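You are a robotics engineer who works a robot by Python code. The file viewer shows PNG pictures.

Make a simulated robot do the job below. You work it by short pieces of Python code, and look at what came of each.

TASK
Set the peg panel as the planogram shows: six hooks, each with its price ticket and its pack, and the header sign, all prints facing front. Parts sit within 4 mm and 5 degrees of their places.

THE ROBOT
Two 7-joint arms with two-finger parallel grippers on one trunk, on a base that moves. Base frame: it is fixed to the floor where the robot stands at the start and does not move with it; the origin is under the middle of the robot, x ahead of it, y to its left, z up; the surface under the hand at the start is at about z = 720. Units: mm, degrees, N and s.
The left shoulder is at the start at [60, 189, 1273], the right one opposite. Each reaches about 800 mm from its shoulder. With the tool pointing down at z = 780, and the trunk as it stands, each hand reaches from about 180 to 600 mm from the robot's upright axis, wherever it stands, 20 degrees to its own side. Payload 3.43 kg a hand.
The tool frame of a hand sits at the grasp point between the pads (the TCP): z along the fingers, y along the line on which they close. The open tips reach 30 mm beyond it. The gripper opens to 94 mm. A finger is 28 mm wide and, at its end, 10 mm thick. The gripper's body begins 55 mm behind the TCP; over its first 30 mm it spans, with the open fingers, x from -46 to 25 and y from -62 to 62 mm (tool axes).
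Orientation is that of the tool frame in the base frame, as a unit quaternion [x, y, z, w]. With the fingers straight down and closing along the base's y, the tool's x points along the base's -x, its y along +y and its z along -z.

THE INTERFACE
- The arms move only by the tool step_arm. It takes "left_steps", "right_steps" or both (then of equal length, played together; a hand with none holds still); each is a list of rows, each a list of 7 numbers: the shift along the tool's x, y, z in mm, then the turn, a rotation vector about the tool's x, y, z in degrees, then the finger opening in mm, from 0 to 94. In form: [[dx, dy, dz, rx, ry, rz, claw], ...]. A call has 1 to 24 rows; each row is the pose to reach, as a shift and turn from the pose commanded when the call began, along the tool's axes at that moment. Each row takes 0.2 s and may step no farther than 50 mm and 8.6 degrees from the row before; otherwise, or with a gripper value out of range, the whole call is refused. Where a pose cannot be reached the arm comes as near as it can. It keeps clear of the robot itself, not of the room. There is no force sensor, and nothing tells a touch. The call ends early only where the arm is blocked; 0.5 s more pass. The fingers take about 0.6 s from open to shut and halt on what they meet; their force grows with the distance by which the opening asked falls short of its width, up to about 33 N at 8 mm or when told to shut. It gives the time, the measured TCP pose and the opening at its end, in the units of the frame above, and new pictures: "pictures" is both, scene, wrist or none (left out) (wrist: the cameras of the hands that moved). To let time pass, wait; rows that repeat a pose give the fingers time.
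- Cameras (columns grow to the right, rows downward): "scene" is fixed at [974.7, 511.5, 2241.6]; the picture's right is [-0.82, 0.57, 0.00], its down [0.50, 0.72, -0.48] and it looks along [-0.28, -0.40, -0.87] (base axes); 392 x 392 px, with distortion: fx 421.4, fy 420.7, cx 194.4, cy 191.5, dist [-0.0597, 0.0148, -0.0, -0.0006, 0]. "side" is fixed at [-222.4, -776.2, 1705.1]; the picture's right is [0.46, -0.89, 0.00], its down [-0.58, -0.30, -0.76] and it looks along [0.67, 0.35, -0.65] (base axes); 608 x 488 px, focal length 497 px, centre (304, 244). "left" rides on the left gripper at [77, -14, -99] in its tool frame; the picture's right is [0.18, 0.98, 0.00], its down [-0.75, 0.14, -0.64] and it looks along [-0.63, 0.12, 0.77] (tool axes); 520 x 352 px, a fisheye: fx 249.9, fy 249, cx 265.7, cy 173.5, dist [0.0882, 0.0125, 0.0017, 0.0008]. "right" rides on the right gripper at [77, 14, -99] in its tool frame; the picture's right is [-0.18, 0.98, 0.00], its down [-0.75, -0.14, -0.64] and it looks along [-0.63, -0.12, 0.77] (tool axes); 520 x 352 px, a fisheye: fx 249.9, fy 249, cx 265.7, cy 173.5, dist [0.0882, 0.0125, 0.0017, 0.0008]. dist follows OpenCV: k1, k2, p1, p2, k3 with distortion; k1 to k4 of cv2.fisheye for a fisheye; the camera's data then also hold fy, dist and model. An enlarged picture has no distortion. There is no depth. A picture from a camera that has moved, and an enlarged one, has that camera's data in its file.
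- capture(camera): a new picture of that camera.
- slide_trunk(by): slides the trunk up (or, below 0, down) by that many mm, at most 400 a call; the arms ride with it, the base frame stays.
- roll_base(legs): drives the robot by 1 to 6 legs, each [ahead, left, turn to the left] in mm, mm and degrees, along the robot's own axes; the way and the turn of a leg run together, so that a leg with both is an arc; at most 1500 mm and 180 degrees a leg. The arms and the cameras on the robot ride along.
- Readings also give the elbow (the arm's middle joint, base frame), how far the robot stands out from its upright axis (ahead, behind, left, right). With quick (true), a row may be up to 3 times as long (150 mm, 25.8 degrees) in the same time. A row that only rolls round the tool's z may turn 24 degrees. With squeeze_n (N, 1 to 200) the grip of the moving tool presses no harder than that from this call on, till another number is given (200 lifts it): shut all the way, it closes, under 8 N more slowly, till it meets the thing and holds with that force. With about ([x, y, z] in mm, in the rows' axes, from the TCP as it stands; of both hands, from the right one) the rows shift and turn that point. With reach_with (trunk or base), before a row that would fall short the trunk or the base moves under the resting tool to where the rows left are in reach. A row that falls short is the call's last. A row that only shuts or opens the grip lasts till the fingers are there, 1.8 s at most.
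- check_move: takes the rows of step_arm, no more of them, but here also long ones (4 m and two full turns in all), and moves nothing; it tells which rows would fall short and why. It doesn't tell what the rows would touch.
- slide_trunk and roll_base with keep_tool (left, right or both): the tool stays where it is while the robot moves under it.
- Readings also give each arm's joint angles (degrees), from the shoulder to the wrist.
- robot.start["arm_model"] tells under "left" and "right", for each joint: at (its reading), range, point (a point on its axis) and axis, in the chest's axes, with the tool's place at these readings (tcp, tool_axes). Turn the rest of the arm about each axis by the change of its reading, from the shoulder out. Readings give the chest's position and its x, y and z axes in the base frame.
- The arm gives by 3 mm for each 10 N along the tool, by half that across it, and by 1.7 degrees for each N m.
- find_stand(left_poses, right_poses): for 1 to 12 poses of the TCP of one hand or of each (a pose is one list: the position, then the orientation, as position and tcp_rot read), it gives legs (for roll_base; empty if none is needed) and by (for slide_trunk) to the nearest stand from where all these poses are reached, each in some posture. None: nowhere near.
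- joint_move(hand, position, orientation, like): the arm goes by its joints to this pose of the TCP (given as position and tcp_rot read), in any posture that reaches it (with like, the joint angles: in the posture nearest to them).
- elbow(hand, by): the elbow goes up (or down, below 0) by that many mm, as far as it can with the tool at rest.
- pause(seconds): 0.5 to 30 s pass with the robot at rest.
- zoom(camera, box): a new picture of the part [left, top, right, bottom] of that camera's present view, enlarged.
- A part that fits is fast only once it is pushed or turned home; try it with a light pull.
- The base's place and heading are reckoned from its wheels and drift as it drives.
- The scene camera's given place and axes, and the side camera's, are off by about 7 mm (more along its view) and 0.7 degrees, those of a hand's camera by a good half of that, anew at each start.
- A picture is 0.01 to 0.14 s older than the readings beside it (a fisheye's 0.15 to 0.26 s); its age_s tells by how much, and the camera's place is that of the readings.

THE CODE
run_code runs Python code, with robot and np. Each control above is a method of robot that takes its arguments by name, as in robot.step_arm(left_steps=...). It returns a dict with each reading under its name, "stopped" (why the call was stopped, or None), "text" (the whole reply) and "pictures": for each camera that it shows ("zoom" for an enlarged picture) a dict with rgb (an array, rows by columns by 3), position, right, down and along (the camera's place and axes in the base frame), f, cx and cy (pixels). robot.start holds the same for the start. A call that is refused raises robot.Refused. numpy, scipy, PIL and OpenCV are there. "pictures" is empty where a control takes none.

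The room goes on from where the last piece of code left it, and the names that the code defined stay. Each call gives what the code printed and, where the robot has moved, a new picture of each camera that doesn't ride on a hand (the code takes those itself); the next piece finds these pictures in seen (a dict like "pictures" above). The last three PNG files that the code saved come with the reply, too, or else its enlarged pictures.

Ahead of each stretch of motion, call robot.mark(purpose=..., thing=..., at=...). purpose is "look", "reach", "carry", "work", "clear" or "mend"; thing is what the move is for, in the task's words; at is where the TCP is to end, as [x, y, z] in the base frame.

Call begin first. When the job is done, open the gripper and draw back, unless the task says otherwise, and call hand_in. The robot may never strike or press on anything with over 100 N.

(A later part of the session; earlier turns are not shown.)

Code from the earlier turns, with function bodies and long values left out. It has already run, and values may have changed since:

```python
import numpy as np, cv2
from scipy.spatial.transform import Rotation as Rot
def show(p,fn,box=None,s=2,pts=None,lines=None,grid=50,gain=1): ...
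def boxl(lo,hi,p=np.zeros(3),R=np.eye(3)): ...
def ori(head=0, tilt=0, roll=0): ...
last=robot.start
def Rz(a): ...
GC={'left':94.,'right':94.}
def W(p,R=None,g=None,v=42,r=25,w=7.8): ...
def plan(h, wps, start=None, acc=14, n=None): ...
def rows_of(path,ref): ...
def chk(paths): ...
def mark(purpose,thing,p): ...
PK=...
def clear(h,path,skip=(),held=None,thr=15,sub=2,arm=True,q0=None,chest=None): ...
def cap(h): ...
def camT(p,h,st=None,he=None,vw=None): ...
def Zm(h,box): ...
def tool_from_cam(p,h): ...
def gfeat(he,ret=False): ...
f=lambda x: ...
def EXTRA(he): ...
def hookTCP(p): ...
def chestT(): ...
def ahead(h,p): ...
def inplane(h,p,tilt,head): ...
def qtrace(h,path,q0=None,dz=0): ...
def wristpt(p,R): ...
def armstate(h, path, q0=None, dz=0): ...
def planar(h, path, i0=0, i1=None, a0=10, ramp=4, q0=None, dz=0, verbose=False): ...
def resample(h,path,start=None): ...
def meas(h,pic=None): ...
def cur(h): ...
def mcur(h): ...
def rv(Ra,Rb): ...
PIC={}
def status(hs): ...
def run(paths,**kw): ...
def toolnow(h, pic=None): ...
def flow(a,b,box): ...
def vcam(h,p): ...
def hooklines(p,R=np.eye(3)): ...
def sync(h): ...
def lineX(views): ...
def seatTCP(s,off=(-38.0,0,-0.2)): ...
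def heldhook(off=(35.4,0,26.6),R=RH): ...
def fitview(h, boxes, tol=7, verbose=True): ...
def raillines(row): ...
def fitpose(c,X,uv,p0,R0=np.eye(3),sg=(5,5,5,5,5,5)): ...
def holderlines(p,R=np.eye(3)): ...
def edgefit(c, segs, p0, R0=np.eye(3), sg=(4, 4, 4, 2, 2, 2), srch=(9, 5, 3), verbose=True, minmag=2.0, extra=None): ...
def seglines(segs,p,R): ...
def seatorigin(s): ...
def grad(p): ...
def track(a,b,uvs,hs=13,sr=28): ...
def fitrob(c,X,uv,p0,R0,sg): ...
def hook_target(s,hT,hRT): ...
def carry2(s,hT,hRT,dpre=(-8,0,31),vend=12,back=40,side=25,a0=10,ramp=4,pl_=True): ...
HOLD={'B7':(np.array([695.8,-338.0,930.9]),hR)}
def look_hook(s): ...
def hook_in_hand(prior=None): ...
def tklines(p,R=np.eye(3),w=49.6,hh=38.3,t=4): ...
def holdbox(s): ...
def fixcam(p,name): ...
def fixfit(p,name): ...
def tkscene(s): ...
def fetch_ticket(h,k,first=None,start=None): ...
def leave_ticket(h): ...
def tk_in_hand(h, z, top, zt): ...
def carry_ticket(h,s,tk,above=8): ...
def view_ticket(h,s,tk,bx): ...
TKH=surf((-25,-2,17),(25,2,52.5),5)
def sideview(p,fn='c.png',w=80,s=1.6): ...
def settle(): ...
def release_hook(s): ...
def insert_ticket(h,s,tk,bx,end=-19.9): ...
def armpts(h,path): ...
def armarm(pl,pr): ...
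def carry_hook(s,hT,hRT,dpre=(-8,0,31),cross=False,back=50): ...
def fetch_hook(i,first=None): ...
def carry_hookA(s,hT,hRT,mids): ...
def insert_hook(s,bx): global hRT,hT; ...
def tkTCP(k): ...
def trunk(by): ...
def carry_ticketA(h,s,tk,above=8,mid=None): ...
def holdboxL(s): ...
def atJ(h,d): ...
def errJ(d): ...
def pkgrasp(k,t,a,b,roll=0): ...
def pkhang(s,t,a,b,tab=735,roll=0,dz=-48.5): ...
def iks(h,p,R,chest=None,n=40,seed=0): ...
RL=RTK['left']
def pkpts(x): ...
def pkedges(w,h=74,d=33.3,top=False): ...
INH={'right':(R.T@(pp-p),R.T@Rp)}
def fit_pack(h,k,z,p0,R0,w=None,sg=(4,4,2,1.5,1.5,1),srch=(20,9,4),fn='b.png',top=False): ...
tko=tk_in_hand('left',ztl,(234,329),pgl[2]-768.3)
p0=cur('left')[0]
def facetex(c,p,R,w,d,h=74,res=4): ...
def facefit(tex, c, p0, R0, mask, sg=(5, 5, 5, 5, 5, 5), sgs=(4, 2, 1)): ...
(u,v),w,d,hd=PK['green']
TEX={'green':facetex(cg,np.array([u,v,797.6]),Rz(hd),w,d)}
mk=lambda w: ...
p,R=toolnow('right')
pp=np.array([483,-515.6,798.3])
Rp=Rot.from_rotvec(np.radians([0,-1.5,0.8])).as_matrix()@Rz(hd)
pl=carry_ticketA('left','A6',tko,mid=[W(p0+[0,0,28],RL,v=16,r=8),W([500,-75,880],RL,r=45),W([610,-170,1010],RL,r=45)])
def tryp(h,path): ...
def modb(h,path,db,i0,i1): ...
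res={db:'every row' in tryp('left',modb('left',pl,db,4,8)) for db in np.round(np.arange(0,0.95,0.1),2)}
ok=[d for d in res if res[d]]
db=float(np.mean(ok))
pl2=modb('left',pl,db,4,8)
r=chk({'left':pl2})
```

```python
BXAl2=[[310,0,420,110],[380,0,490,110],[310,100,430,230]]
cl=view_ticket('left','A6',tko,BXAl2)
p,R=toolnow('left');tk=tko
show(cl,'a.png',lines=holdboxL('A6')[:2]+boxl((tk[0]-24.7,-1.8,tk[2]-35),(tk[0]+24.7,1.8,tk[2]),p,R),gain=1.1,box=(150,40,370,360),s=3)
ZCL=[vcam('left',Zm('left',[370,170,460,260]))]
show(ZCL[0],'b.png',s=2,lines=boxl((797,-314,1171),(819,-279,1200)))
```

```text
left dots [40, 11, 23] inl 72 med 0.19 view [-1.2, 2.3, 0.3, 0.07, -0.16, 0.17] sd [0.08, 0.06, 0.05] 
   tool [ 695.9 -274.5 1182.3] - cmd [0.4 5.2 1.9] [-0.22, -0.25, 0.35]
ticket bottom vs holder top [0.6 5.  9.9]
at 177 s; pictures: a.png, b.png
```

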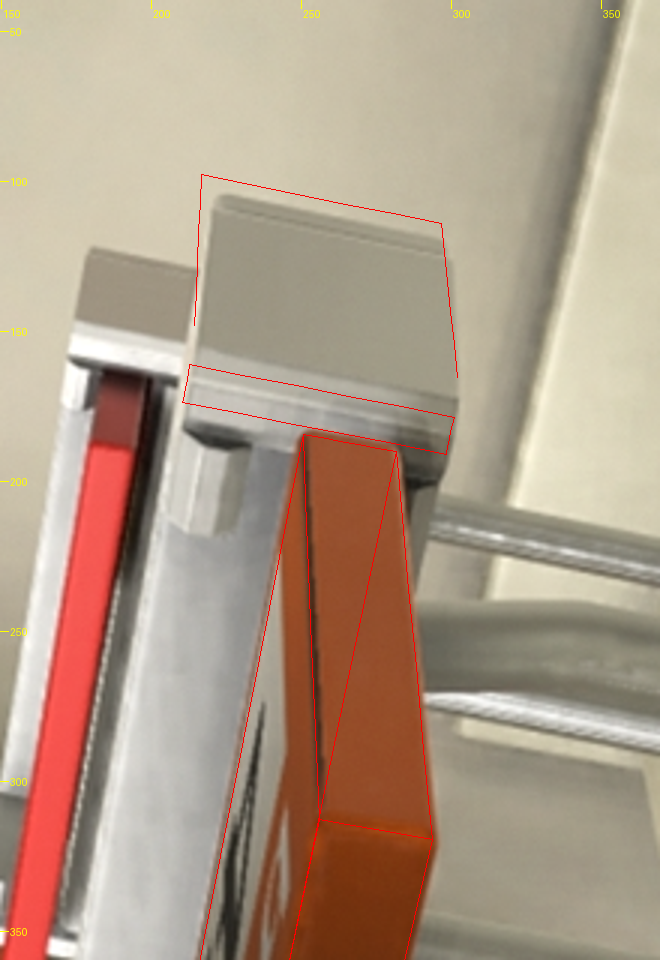

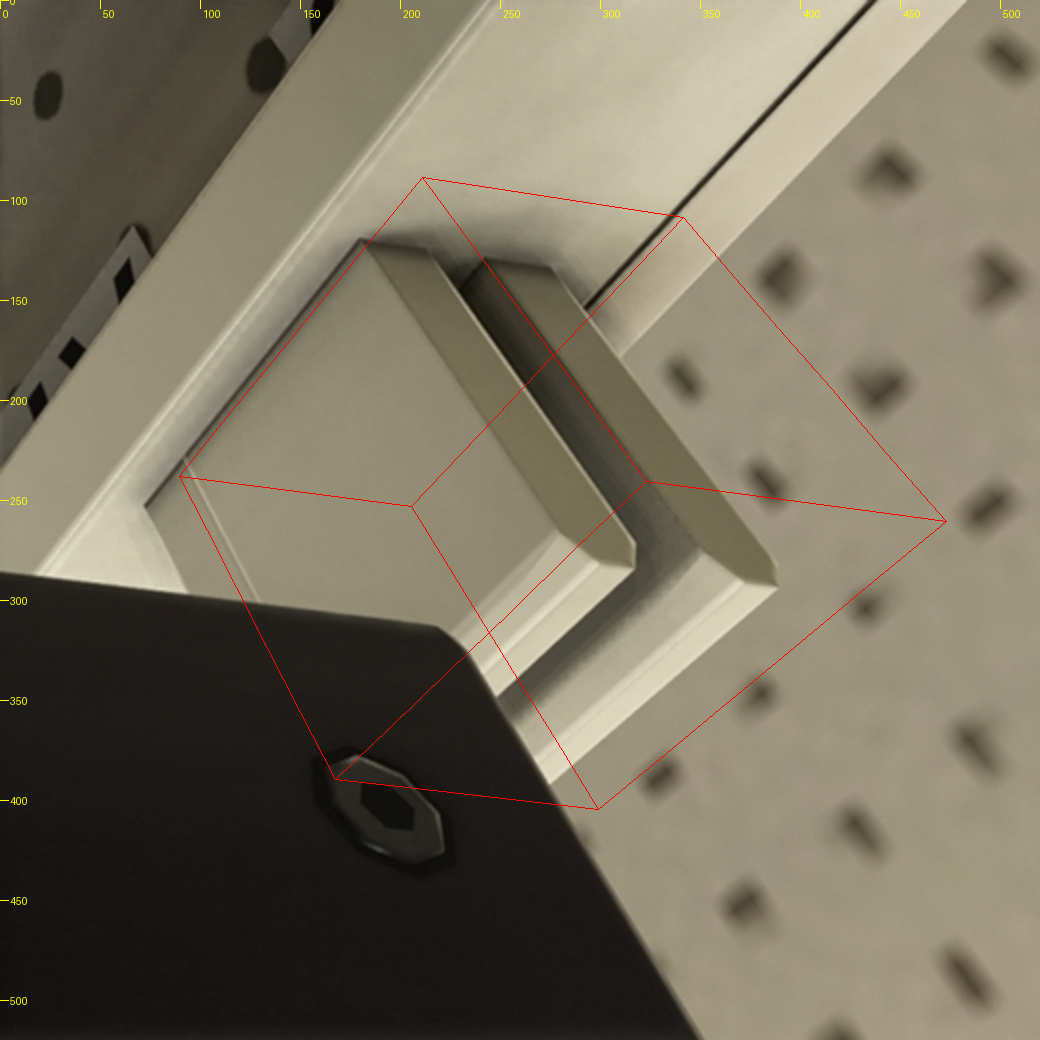

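```python
HOLD['A6']=(HOLD['A6'][0]+[0.15,-0.7,0],HOLD['A6'][1])
ok=insert_ticket('left','A6',tko,BXAl2,end=-19.8);print(ok)
zl=Zm('left',[228,52,316,140]);show(zl,'a.png',box=(120,60,400,460),s=2,gain=1.2)
ZCL.append(vcam('left',Zm('left',[395,185,505,295])));show(ZCL[-1],'b.png',s=2)
```

```text
sync left [0.4 5.2 1.9] [-0.22, -0.25, 0.35]
left cmd [ 695.6 -280.5 1174.5] | read [ 1.7 -2.1  1.1] [-0.04, 0.15, 0.01] | cam [ 0.6 -1.3  1.2] [-0.21, 0.24, -0.18] | grip 3.1 q [-32, 42, 18, 64, 0, 56, -58]
t 177.3 chest [ 208.4 -203.1 1340.1]
ticket off its line at depth 2 : [-0.6  0.5  1. ]
sync left [-0.7  0.5  1. ] [-0.03, -0.06, -0.14]
left cmd [ 695.6 -280.5 1167.5] | read [ 1.  -1.4 -1.5] [-0.04, 0.15, 0.01] | cam [ 0.7 -2.4 -1.3] [-0.05, 0.21, -0.21] | grip 3.1 q [-32, 43, 19, 63, 0, 55, -58]
t 178.7 chest [ 208.3 -202.7 1340.1]
ticket off its line at depth -5 : [-0.1 -0.7 -0.1]
sync left [-0.2 -0.7 -0.1] [0.03, -0.09, -0.14]
left cmd [ 695.6 -280.5 1152.7] | read [ 1.  -2.  -0.8] [-0.11, 0.06, 0.01] | cam [ 1.  -2.5  1.7] [-0.13, 0.11, -0.27] | grip 3.1 q [-32, 44, 20, 63, 0, 53, -58]
t 180.3 chest [ 208.6 -203.1 1340.1]
ticket bottom vs holder top [  0.1  -0.3 -18.9]
True
at 180 s; pictures: scene, side, a.png, b.png
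```

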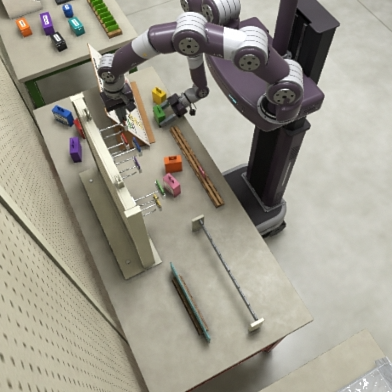

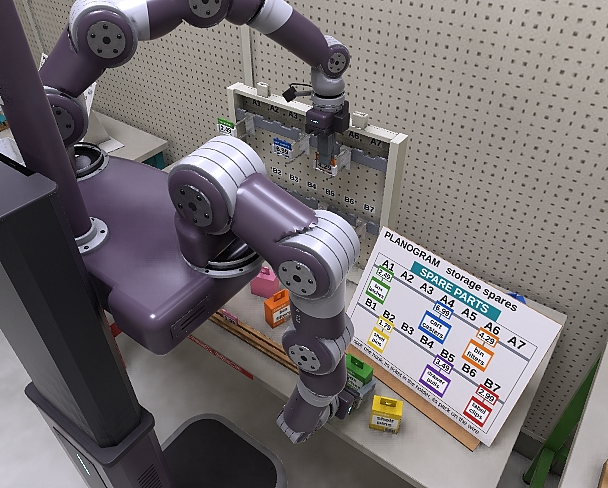

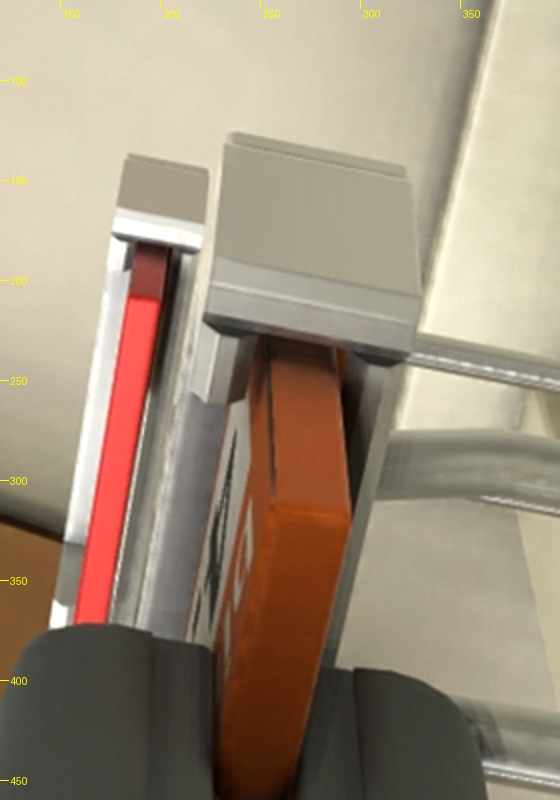

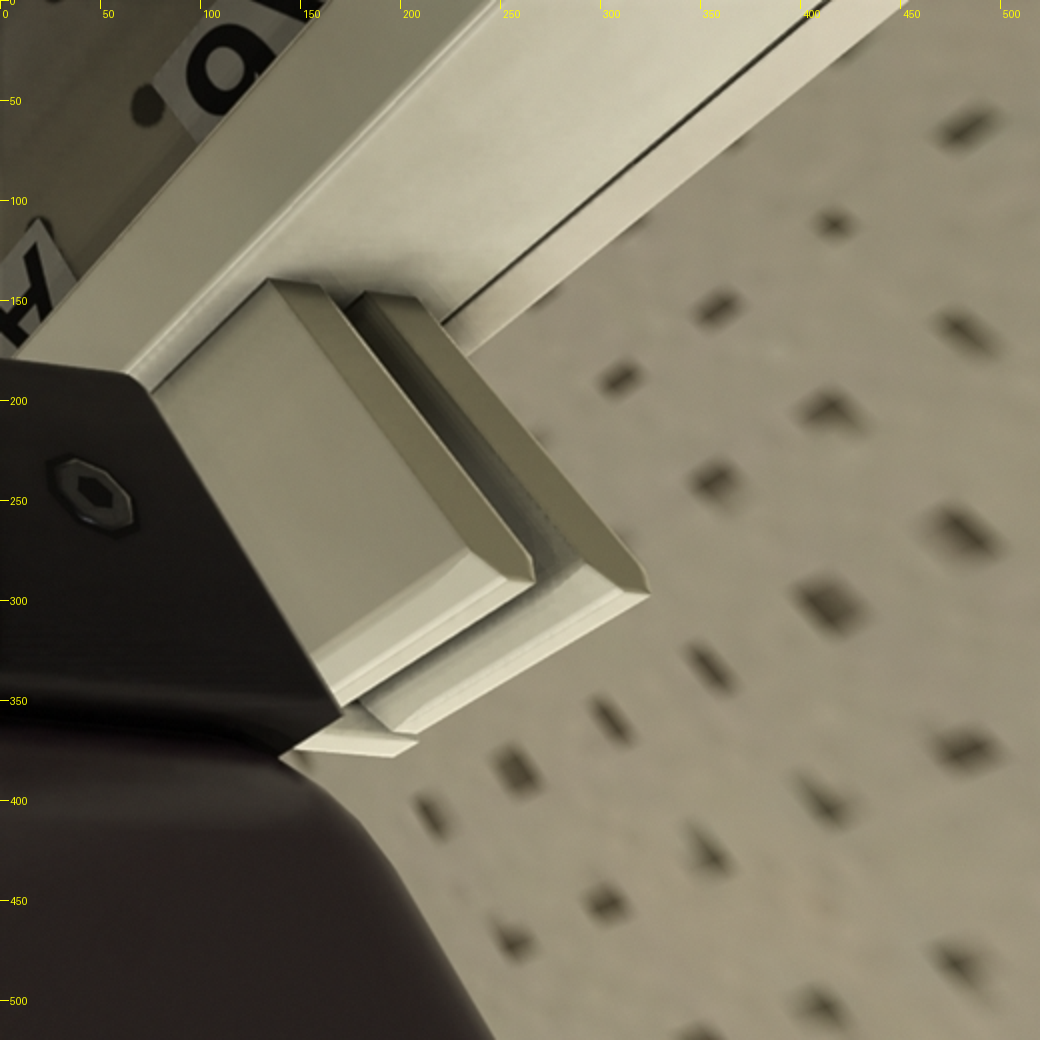

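```python
prel,stl,fl=leave_ticket('left')
PARK=(np.array([625,175,1055.]),ori(-50,55))
def scan(h,path,i0,i1,rng=np.arange(-1.2,1.25,.15)):
    res=[(round(float(db),2),'every row' in tryp(h,modb(h,path,db,i0,i1))) for db in rng];ok=[d for d,o in res if o];print('window',ok);return ok
pl=plan('left',fl+[W([620,-225,1165],ori(-10,0,70),30,r=45),W([592,-60,1015],ori(-8,12,22),30,r=50),W([612,70,1015],ori(0,35,-15),30,r=40),W(PARK[0],PARK[1],30)],start=stl)
print(len(pl));st=armstate('left',pl);print(np.round([s[0] for s in st]),np.round([s[1] for s in st],1))
qtrace('left',pl)
```

```text
28
[ 54.  55.  53.  47.  40.  33.  25.  17.   9.   2.  -5. -12. -18. -23. -28. -33. -38. -41. -42. -39. -33. -25. -15.  -2.  11.  24.  32.  35.] [ -0.1  -0.1  -0.1  -0.1  -0.1  -0.1  -0.1  -0.1  -0.1  -0.1  -0.2  -0.8  -2.2  -4.   -6.   -7.8  -9.7 -12.2 -17.8 -25.8 -33.3 -39.9 -45.4 -49.5 -52.2 -53.4
 -53.6 -53.6]
   0 [ 696. -280. 1161.] [-32.  44.  16.  66.   0.  53. -58.] 0.0
   1 [ 695. -280. 1178.] [-32.  50.   0.  77.   0.  53. -58.] 0.0
   2 [ 683. -271. 1181.] [-32.  46.   1.  81.   0.  51. -57.] 0.0
   3 [ 656. -252. 1174.] [-31.  41.   4.  90.   0.  44. -53.] 0.0
   4 [ 630. -227. 1163.] [-30.  35.   8.  99.   0.  37. -49.] 0.0
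   5 [ 617. -203. 1145.] [-28.  33.  11. 105.   0.  29. -45.] 0.0
   6 [ 612. -178. 1123.] [-25.  32.  14. 109.   0.  21. -41.] 0.0
   7 [ 608. -154. 1100.] [-22.  33.  17. 112.   0.  13. -37.] 0.0
   8 [ 604. -129. 1078.] [-19.  34.  20. 114.   1.   5. -33.] 0.0
   9 [ 600. -104. 1055.] [-15.  36.  23. 115.  -1.  -2. -27.] 0.0
   10 [ 596.  -80. 1034.] [-11.  38.  26. 115.  -1. -10. -24.] 0.0
   11 [ 594.  -57. 1020.] [ -7.  39.  28. 115.  -3. -16. -19.] 0.0
   12 [ 596.  -36. 1015.] [ -2.  40.  30. 116.  -6. -22. -14.] 0.0
   13 [ 599.  -16. 1015.] [  2.  40.  31. 116.  -9. -28.  -9.] 0.0
   14 [ 602.    4. 1015.] [  7.  40.  32. 117. -11. -33.  -4.] 0.0
   15 [ 605.   24. 1015.] [ 11.  41.  33. 117. -13. -38.  -0.] 0.0
   16 [ 608.   44. 1015.] [ 16.  42.  34. 116. -14. -43.   4.] 0.0
   17 [ 611.   63. 1016.] [ 20.  43.  35. 115. -17. -47.   7.] 0.0
   18 [ 613.   79. 1019.] [ 25.  43.  35. 114. -24. -49.   6.] 0.0
   19 [ 615.   92. 1023.] [ 31.  44.  34. 113. -35. -49.   4.] 0.0
   20 [ 616.  104. 1028.] [ 37.  46.  32. 111. -47. -48.   3.] 0.0
   21 [ 618.  117. 1033.] [ 41.  48.  29. 109. -60. -48.   4.] 0.0
   22 [ 619.  129. 1038.] [ 45.  50.  26. 106. -72. -48.   6.] 0.0
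   23 [ 621.  142. 1042.] [ 48.  53.  23. 103. -84. -50.   9.] 0.0
   24 [ 622.  154. 1047.] [ 50.  56.  19.  99. -95. -53.  13.] 0.0
   25 [ 624.  165. 1051.] [  51.   59.   16.   94. -104.  -56.   15.] 0.0
   26 [ 625.  172. 1054.] [  52.   60.   15.   91. -109.  -58.   16.] 0.0
   27 [ 625.  175. 1055.] [  52.   61.   14.   90. -111.  -59.   17.] 0.0
at 180 s; pictures: none, as the robot has not moved
```

```python
def inplane(h,path,i0,i1,ramp=4,db=0):
    out=[]
    for i,(p,R,g) in enumerate(path):
        w=np.interp(i,[i0-min(ramp,2),i0,i1,i1+ramp],[0,1,1,0]);w=w*w*(3-2*w)
        ha=np.radians(ahead(h,p));n=np.array([-np.sin(ha),np.cos(ha),0]);f=np.array([np.cos(ha),np.sin(ha),0]);z=R[:,2];zp=z-n*(z@n);zp/=np.linalg.norm(zp)
        ax=np.cross(z,zp);s=np.linalg.norm(ax)
        out.append((p,Rot.from_rotvec(f*np.radians(db)*w).as_matrix()@Rot.from_rotvec(ax/max(s,1e-9)*np.arcsin(s)*w).as_matrix()@R,g))
    return out
def scan(h,mk,rng=np.arange(-1.2,1.25,.15)):
    ok=[]
    for db in rng:
        try:
            if 'every row' in tryp(h,mk(db)): ok.append(round(float(db),2))
        except robot.Refused as e: print(e);break
    print('window',ok);return ok
PARK=(np.array([635,165,1050.]),ori(-35,52))
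pl0=plan('left',fl+[W([622,-225,1165],ori(-10,0,78),30,r=45,w=8.2),W([594,-50,1010],ori(-5,14,25),30,r=50,w=8.2),W([615,70,1015],ori(5,36,-10),30,r=40,w=8.),W(PARK[0],PARK[1],30,w=8.)],start=stl)
mkp=lambda db:resample('left',inplane('left',pl0,4,13,5,db),start=stl)
pl=mkp(0.4);print(len(pl0),len(pl));st=armstate('left',pl);print(np.round([s[0] for s in st]),np.round([s[1] for s in st],1))
clear('left',pl[2:],thr=30)
if len(pl)<=24: ok=scan('left',mkp)
```

```text
27 27
[ 53.  55.  54.  48.  41.  34.  26.  18.  11.   4.  -3. -10. -16. -22. -27. -32. -37. -41. -45. -45. -42. -36. -28. -17.  -7.   1.   3.] [ -0.1  -0.1  -0.1   0.1   0.3   0.3   0.3   0.3   0.3   0.3   0.3   0.3   0.3   0.3  -0.   -1.3  -3.5  -6.   -9.3 -15.7 -24.2 -32.3 -39.4 -45.3 -49.3 -51.3
 -51.9]
left clear: {('fing', 'hkA6'): (24.0, 1), ('fing', 'tkA6'): (11.6, 0.5)} | ik err 0.0 q [49.0, 32.0, 66.0, 63.0, -99.0, -53.0, 24.0]
at 180 s; pictures: none, as the robot has not moved
```

```python
PARK=(np.array([632,185,1045.]),ori(-18,48))
pl0=plan('left',fl+[W([622,-225,1165],ori(-12,0,78),30,r=45,w=8.2),W([594,-50,1010],ori(-5,14,28),30,r=50,w=8.2),W([612,80,1015],ori(8,36,-6),30,r=40,w=8.),W(PARK[0],PARK[1],30,w=8.)],start=stl)
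mkp=lambda db:resample('left',inplane('left',pl0,4,12,5,db),start=stl)
pl=mkp(0.4);print(len(pl0),len(pl));clear('left',pl[2:],thr=30)
if len(pl)<=24:
    ok=scan('left',mkp)
    if len(ok)>=3:
        pl=mkp(float(np.median(ok)))
        mark('clear','orange price ticket, set in its holder; left hand out of the way',PARK[0])
        run({'left':prel});t0=last['t'];run({'left':pl});print('took',last['t']-t0);settle()
        PIC['left']=cap('left');show(camT(PIC['left'],'left'),'a.png',s=2,gain=1.2,pts=np.array([seatorigin('A1')+[-75.7,0,-44.1],seatorigin('B2')+[-75.7,0,-44.1]]))
```

```text
24 24
left clear: {('fing', 'hkA6'): (24.6, 1), ('fing', 'tkA6'): (10.7, 0.5)} | ik err 0.0 q [48.0, 25.0, 71.0, 68.0, -81.0, -44.0, 22.0]
window [-0.3, -0.15, -0.0, 0.15, 0.3, 0.45, 0.6]
left cmd [ 695.6 -280.5 1152.7] | read [ 0.5 -2.  -0.9] [0.19, 0.41, 0.01] | cam [ 0.9 -0.8  0.2] [0.23, 0.39, 0.1] | grip 19.6 q [-32, 44, 19, 63, 0, 53, -58]
t 181.2 chest [ 208.2 -203.  1340.1]
left cmd [ 632.  185. 1045.] | read [-1.2  0.  -1.9] [-0.08, 0.35, 0.22] | cam [-1.7 -0.3 -0.8] [-0.08, 0.23, 0.17] | grip 29.9 q [48, 38, 46, 88, -72, -46, 9]
t 186.5 chest [ 207.4 -199.9 1341.9]
took 5.300000000000011
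at 187 s; pictures: scene, side, a.png
```

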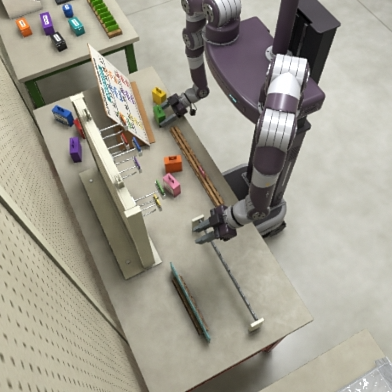

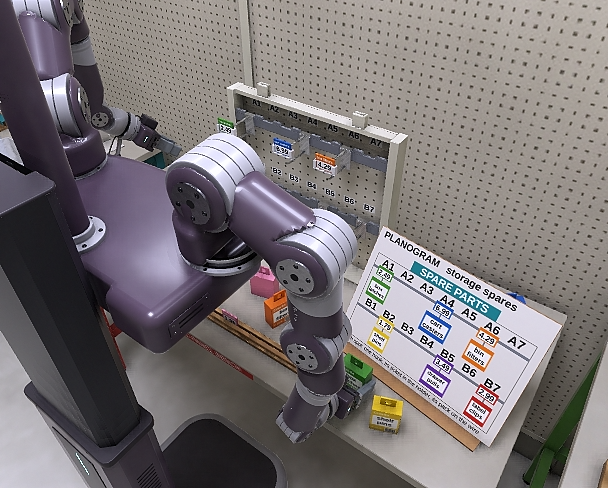

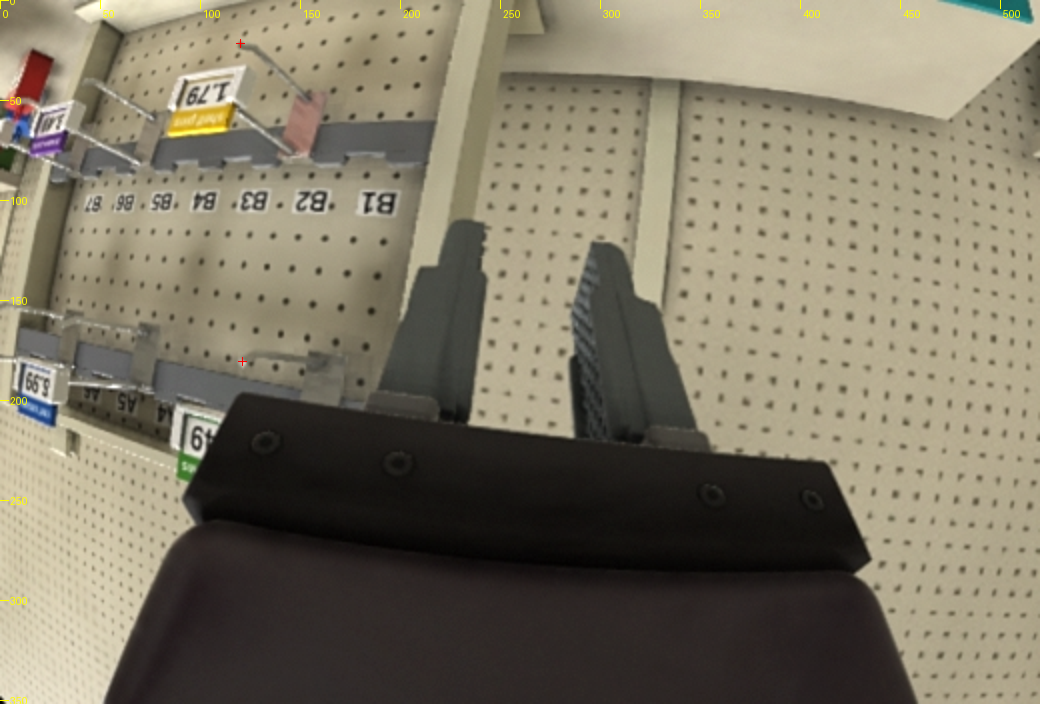

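```python
HZ=12.5
def packpts(h,k):
    o,Rr=INH[h];w,d=PK[k][1:3]
    X=np.array([[x,y,z] for x in (-d/2,0,d/2) for y in np.linspace(-w/2,w/2,7) for z in np.linspace(-74,0,7)]+[[0,y,z] for y in (-16,0,16) for z in (12,24.3)])
    return X@Rr.T+o
def holepose(h,hole,Rp=np.eye(3)):
    # tool pose that puts the hole's centre at hole with the pack turned to Rp
    o,Rr=INH[h];R=Rp@Rr.T;return np.array(hole,float)-Rp@[0,0,HZ]-R@o,R
def holenow(h):
    p,R=toolnow(h);o,Rr=INH[h];return p+R@(o+Rr@[0,0,HZ]),R@Rr
def wire(s,u):
    o=seatorigin(s);return np.array([u,o[1],o[2]+np.interp(u-o[0],[-75.7,-64,0],[-44.1,-50,-48])])
sync('right');p0,R0=cur('right')
pe,Re=holepose('right',wire('A1',690)+[0,0,-1.0]);print(pe,rv(Re,ori(0,65)))
pr=plan('right',[W(p0+[3,0,45],R0,v=18,r=15),W([525,-500,865],ori(0,64),v=30,r=40),W([560,-400,900],ori(5,62),v=24,r=45),W([590,-200,960],ori(5,63),v=40,r=50),W(pe+[-55,-12,-3],Re,r=35),W(pe,Re,v=22)])
print(len(pr));qtrace('right',pr);clear('right',pr[2:],skip=('pk_green',),held=packpts('right','green'),thr=40);armarm([(*cur('left'),30)],pr);chk({'right':pr})
```

```text
sync right [0.4 0.9 1. ] [0.18, -0.34, 0.04]
[ 671.8   23.  1019.6] [0.12, 1.16, -0.77]
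25
   0 [ 466. -515.  768.] [ 82. 111.  54.  31. -73. -69. -16.] 0.0
   1 [ 468. -515.  786.] [ 81. 105.  58.  35. -72. -70. -18.] 0.0
   2 [ 471. -514.  803.] [ 80.  99.  62.  38. -70. -71. -20.] 0.0
   3 [ 485. -510.  822.] [ 73.  92.  66.  42. -64. -73. -20.] 0.0
   4 [ 505. -505.  843.] [ 64.  85.  70.  46. -56. -76. -20.] 0.0
   5 [ 521. -493.  861.] [ 55.  79.  73.  50. -49. -78. -19.] 0.0
   6 [ 532. -478.  872.] [ 48.  76.  75.  52. -43. -80. -18.] 0.0
   7 [ 540. -457.  880.] [ 39.  73.  77.  54. -37. -82. -16.] 0.0
   8 [ 547. -436.  887.] [ 30.  70.  79.  56. -29. -85. -14.] 0.0
   9 [ 554. -414.  895.] [ 20.  68.  80.  58. -21. -87. -10.] 0.0
   10 [ 560. -391.  902.] [  9.  66.  80.  60. -12. -88.  -6.] 0.0
   11 [ 566. -358.  913.] [ -7.  63.  81.  63.   2. -88.   1.] 0.0
   12 [ 572. -320.  924.] [-23.  59.  80.  65.  16. -85.   7.] 0.0
   13 [ 578. -282.  935.] [-35.  56.  78.  66.  26. -81.  10.] 0.0
   14 [ 583. -244.  947.] [-43.  53.  75.  67.  35. -76.  10.] 0.0
   15 [ 589. -206.  958.] [-50.  52.  72.  67.  42. -71.   8.] 0.0
   16 [ 594. -166.  969.] [-55.  51.  68.  66.  49. -67.   4.] 0.0
   17 [ 599. -126.  980.] [-59.  52.  63.  64.  57. -63.  -1.] 0.0
   18 [605. -85. 991.] [-62.  54.  57.  61.  64. -60.  -8.] 0.0
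   19 [ 610.  -45. 1002.] [-65.  58.  50.  57.  72. -58. -16.] 0.0
   20 [ 615.   -8. 1011.] [-67.  62.  44.  53.  78. -57. -23.] 0.0
   21 [ 626.    9. 1016.] [-66.  65.  39.  50.  81. -57. -28.] 0.0
   22 [ 644.   17. 1018.] [-65.  68.  36.  47.  81. -56. -32.] 0.0
   23 [ 664.   21. 1019.] [-63.  70.  34.  45.  81. -54. -35.] 0.0
   24 [ 672.   23. 1020.] [-62.  72.  32.  44.  82. -54. -36.] 0.0
right clear: {('body', 'pk_yellow'): (33.7, 0), ('cam', 'table'): (30.1, 0), ('fing', 'pk_yellow'): (25.4, 0), ('held', 'hkA1'): (5.6, 22), ('held', 'tkB2'): (36.4, 20.5), ('held', 'tkA1'): (19.3, 22)} | ik err 0.0 q [-62.0, 71.0, 33.0, 44.0, 82.0, -54.0, -36.0]
arm to arm (axes) [626, 626, 624, 617, 603, 587, 572, 555, 534, 510, 483, 443, 405, 374, 345, 317, 292, 271, 254, 235, 197, 178, 170, 163, 162]
check: 25 rows; every row is in reach
at 187 s; pictures: scene, side
```

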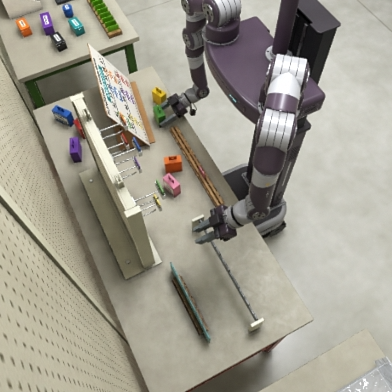

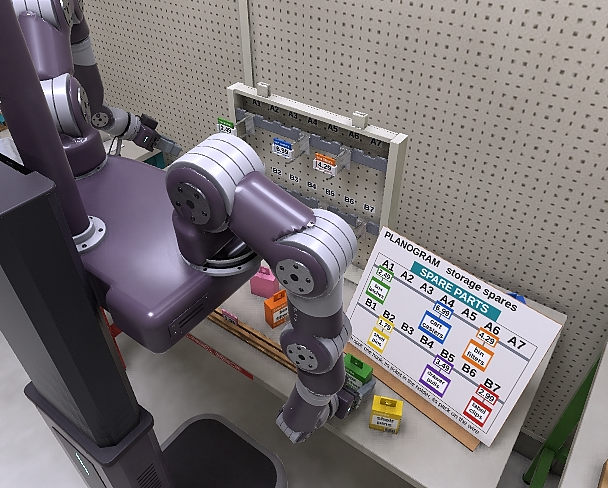

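```python
pe,Re=holepose('right',wire('A1',684)+[0,0,-1.5])
pr=plan('right',[W(p0+[3,0,45],R0,v=20,r=15),W([525,-500,865],ori(0,64),v=30,r=40),W([560,-400,900],ori(5,62),v=24,r=45),W([590,-200,960],ori(5,63),v=40,r=50),W(pe+[-50,-12,-3],Re,r=35),W(pe,Re,v=24)])
print(len(pr));r=chk({'right':pr})
if 'every row' in r['text'] and len(pr)<=24:
    mark('carry','green pack to the wire of A1',holepose('right',wire('A1',742))[0])
    t0=last['t'];run({'right':pr});print('took',last['t']-t0);settle()
    PIC['right']=cap('right');PIC['left']=cap('left')
    show(camT(PIC['right'],'right'),'a.png',s=2,gain=1.2);show(camT(PIC['left'],'left'),'b.png',s=2,gain=1.2)
```

```text
25
check: 25 rows; every row is in reach
at 187 s; pictures: scene, side
```

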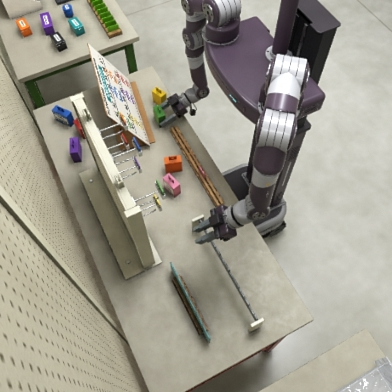

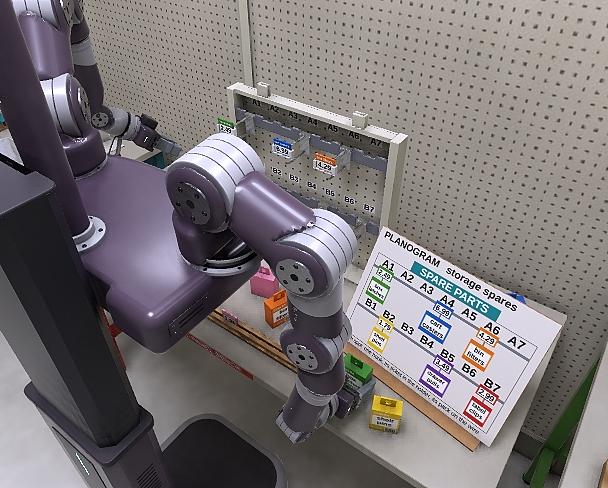

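```python
pr=plan('right',[W(p0+[3,0,45],R0,v=20,r=15),W([525,-500,865],ori(0,64),v=32,r=40),W([560,-400,900],ori(5,62),v=25,r=45),W([590,-200,960],ori(5,63),v=43,r=50),W(pe+[-50,-12,-3],Re,r=35,v=46),W(pe,Re,v=24)])
print(len(pr));r=chk({'right':pr})
if 'every row' in r['text'] and len(pr)<=24:
    mark('carry','green pack to the wire of A1',holepose('right',wire('A1',742))[0])
    t0=last['t'];run({'right':pr});print('took',last['t']-t0);settle()
    PIC['right']=cap('right');PIC['left']=cap('left')
    show(camT(PIC['right'],'right'),'a.png',s=2,gain=1.2);show(camT(PIC['left'],'left'),'b.png',s=2,gain=1.2)
```

```text
24
check: 24 rows; every row is in reach
right cmd [ 665.8   23.  1019.1] | read [ 2.2 -0.7 -5.1] [-0.1, 0.31, -0.08] | cam [ 2.3 -0.8 -5.5] [-0.23, 0.12, 0.01] | grip 70.1 q [-62, 72, 32, 46, 81, -54, -34]
t 192.8 chest [ 209.2 -198.4 1341.8]
took 5.800000000000011
at 193 s; pictures: scene, side, a.png, b.png
```

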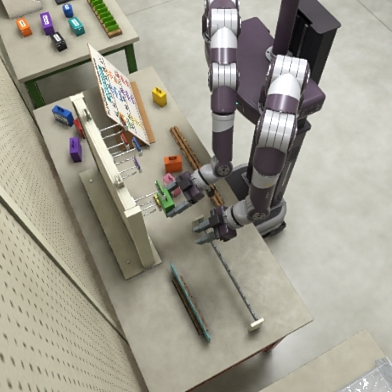

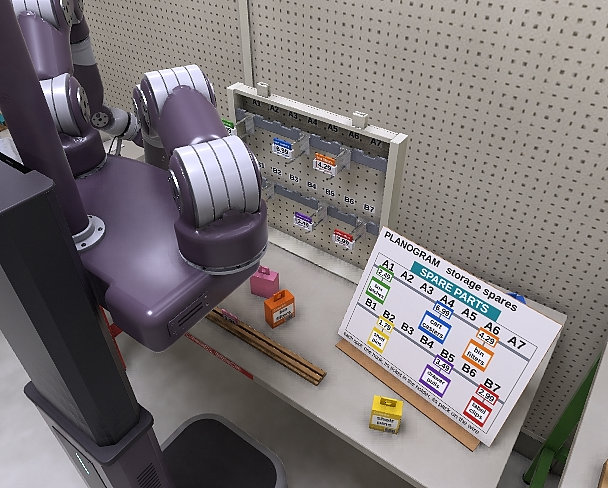

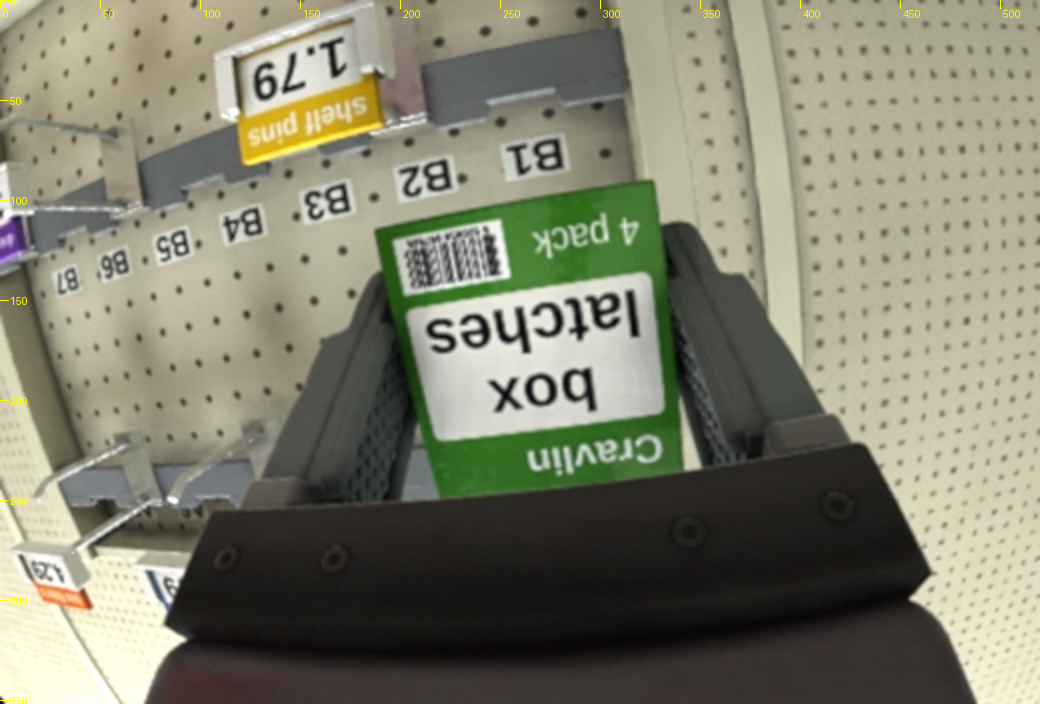

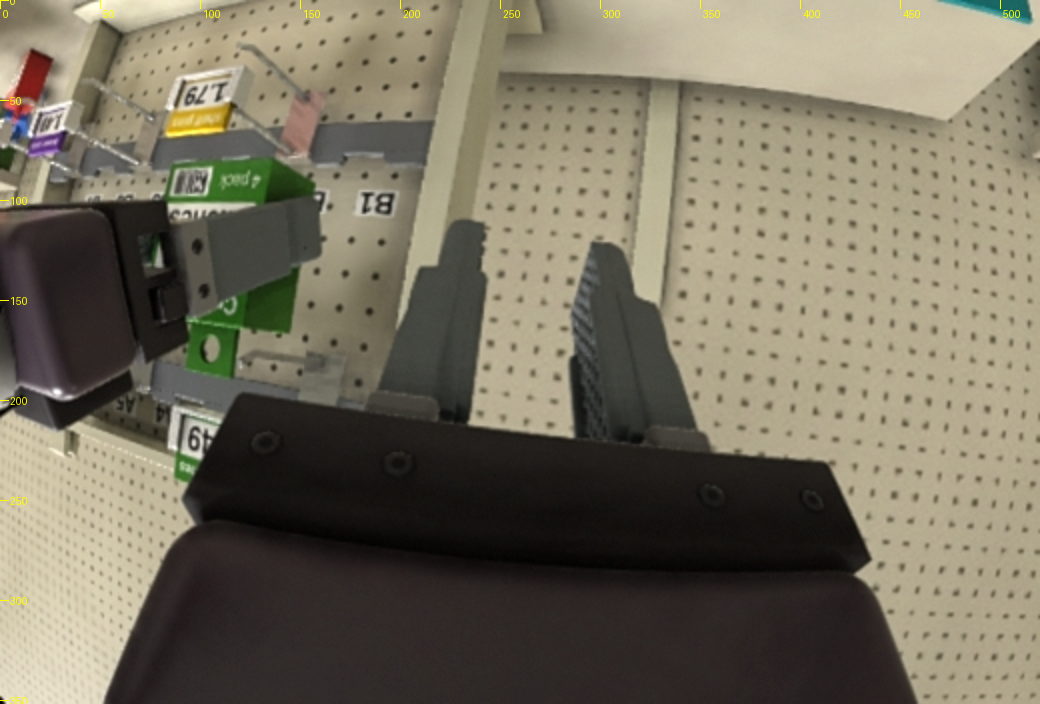

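```python
BXP=[[20,110,180,250],[30,0,190,110],[200,0,320,100]]
fitview('right',BXP);fitview('left',[[50,0,150,70],[130,0,230,70],[140,100,215,190]])
zp=Zm('right',[170,70,360,260]);p,R=toolnow('right');o,Rr=INH['right']
(u,v),w,d,hd=PK['green']
pp,Rp=facefit(TEX['green'],vcam('right',zp),p+R@o,R@Rr,mk(w));print('photometric',pp,rv(Rp,np.eye(3)),'hole',pp+Rp@[0,0,HZ])
pp2,Rp2=edgefit(vcam('right',zp),pkedges(w),p+R@o,R@Rr,sg=(4,4,3,2,3,3),srch=(14,7,3));print('edges',pp2,rv(Rp2,np.eye(3)),'hole',pp2+Rp2@[0,0,HZ])
hn,Rn=holenow('right');print('hole by grasp',hn,rv(Rn,np.eye(3)),'wire tip',wire('A1',705.9))
zl=Zm('left',[75,125,165,215]);cl=vcam('left',zl)
def packlines(k,p,R):
    w,d=PK[k][1:3];a=np.radians(np.arange(0,361,20))
    return boxl((-d/2,-w/2,-74),(d/2,w/2,0),p,R)+boxl((-1.5,-16,0),(1.5,16,24.3),p,R)+[np.c_[0*a-1.5,7*np.cos(a),HZ+7*np.sin(a)]@R.T+p]
def wirelines(s): return [np.array([wire(s,u) for u in (705.9,717.6,781.6)])]
show(cl,'a.png',s=2,gain=1.2,lines=packlines('green',hn-Rn@[0,0,HZ],Rn)+wirelines('A1'))
```

```text
right dots [67, 75, 11] inl 152 med 0.14 view [-2.19, 1.59, 1.45, 0.06, -0.03, -0.06] sd [0.08, 0.06, 0.06] 
   tool [ 666.    23.7 1015. ] - cmd [ 0.2  0.7 -4. ] [-0.17, 0.09, -0.09]
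left dots [58, 40, 14] inl 107 med 0.19 view [-0.67, 1.12, -1.19, -0.11, 0.05, 0.14] sd [0.09, 0.06, 0.09] 
   tool [ 629.   186.3 1042.7] - cmd [-3.   1.3 -2.3] [-0.22, 0.3, 0.25]
face fit d [-0.16, 0.24, 1.41, -0.48, -2.35, 0.69] rms 0.42
photometric [ 684.1   23.8 1055.3] [-0.65, -2.26, 0.6] hole [ 683.6   24.  1067.7]
fit [ 687.4   23.3 1052.6] d [3.1, -0.24, -1.26, 0.12, 1.66, 2.04] sd [0.56, 0.24, 0.06, 0.07, 0.16, 1.61] n 179 inl 0.91
edges [ 687.4   23.3 1052.6] [-0.06, 1.75, 1.96] hole [ 687.7   23.4 1065.1]
hole by grasp [ 684.3   23.6 1066.3] [-0.17, 0.09, -0.09] wire tip [ 705.9   22.8 1071.9]
at 193 s; pictures: a.png
```

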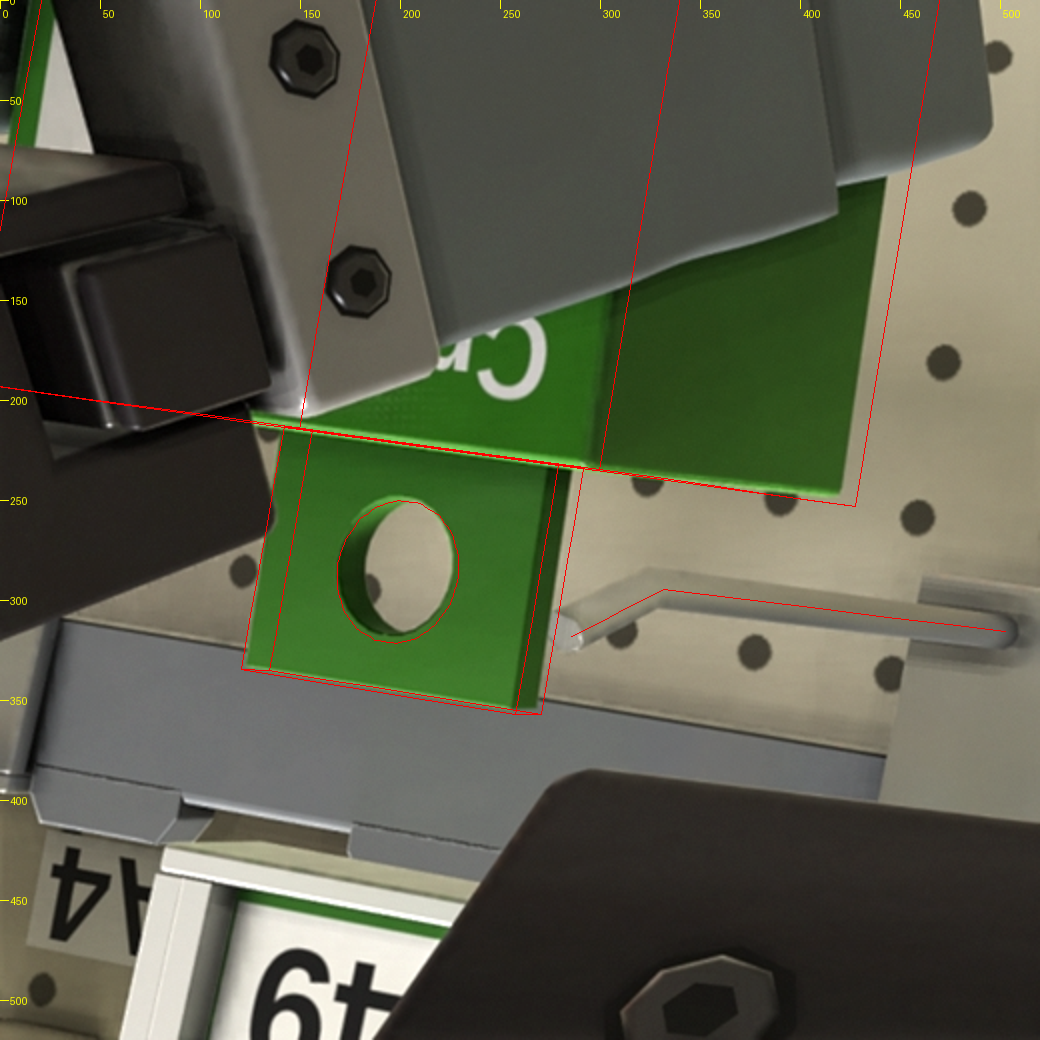

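```python
o,Rr=INH['right'];p,R=toolnow('right');INH['right']=(o+R.T@[0,0,-0.5],Rr)
def thread(h,s,uend=745):
    hn,Rn=holenow(h);sync(h);tip=wire(s,705.9);g=GC[h]
    P=lambda u,z,**k:W(*holepose(h,[u,tip[1],z]),g,**k)
    return plan(h,[P(697,tip[2]-0.3,v=8,r=3),P(707,tip[2]-0.6,v=7,r=3),P(719,wire(s,719)[2]+0.8,v=8,r=4),P(uend,wire(s,uend)[2]-1.5,v=11)],acc=5)
pr=thread('right','A1');print(len(pr));clear('right',pr,skip=('pk_green',),thr=25);r=chk({'right':pr})
if 'every row' in r['text']:
    run({'right':pr});settle()
    fitview('right',BXP);fitview('left',[[50,0,150,70],[130,0,230,70]])
    hn,Rn=holenow('right');print('hole',hn,'vs wire',hn-wire('A1',hn[0]),rv(Rn,np.eye(3)))
    zl=Zm('left',[105,125,205,225]);cl=vcam('left',zl)
    show(cl,'a.png',s=2,gain=1.2,lines=packlines('green',hn-Rn@[0,0,HZ],Rn)+wirelines('A1'))
```

```text
sync right [ 0.2  0.7 -4. ] [-0.17, 0.09, -0.09]
9
right clear: {('body', 'hkA1'): (9.1, 8), ('body', 'tkA1'): (17.2, 8)} | ik err 0.0 q [-56.0, 80.0, 23.0, 38.0, 81.0, -50.0, -43.0]
check: 9 rows; every row is in reach
right cmd [ 726.8   23.  1014.5] | read [-0.1 -0.1  0.4] [-0.1, 0.31, -0.08] | cam [-0.2 -1.1  0.1] [-0.05, 0.19, -0.07] | grip 70.1 q [-56, 80, 23, 39, 81, -50, -43]
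t 195.6 chest [ 209.4 -198.5 1341.8]
right dots [54, 25, 5] inl 84 med 0.15 view [-0.58, 1.91, 0.91, -0.1, -0.09, 0.0] sd [0.08, 0.06, 0.08] 
   tool [ 726.5   23.5 1015.4] - cmd [-0.4  0.5  0.9] [-0.15, 0.11, -0.08]
left dots [55, 40] inl 94 med 0.18 view [-0.59, 1.32, -1.45, -0.13, 0.03, 0.12] sd [0.17, 0.08, 0.15] 
   tool [ 629.1  186.4 1042.5] - cmd [-2.9  1.4 -2.5] [-0.23, 0.28, 0.23]
hole [ 744.7   23.4 1066.2] vs wire [ 0.   0.6 -0.7] [-0.15, 0.11, -0.08]
at 196 s; pictures: scene, side, a.png
```

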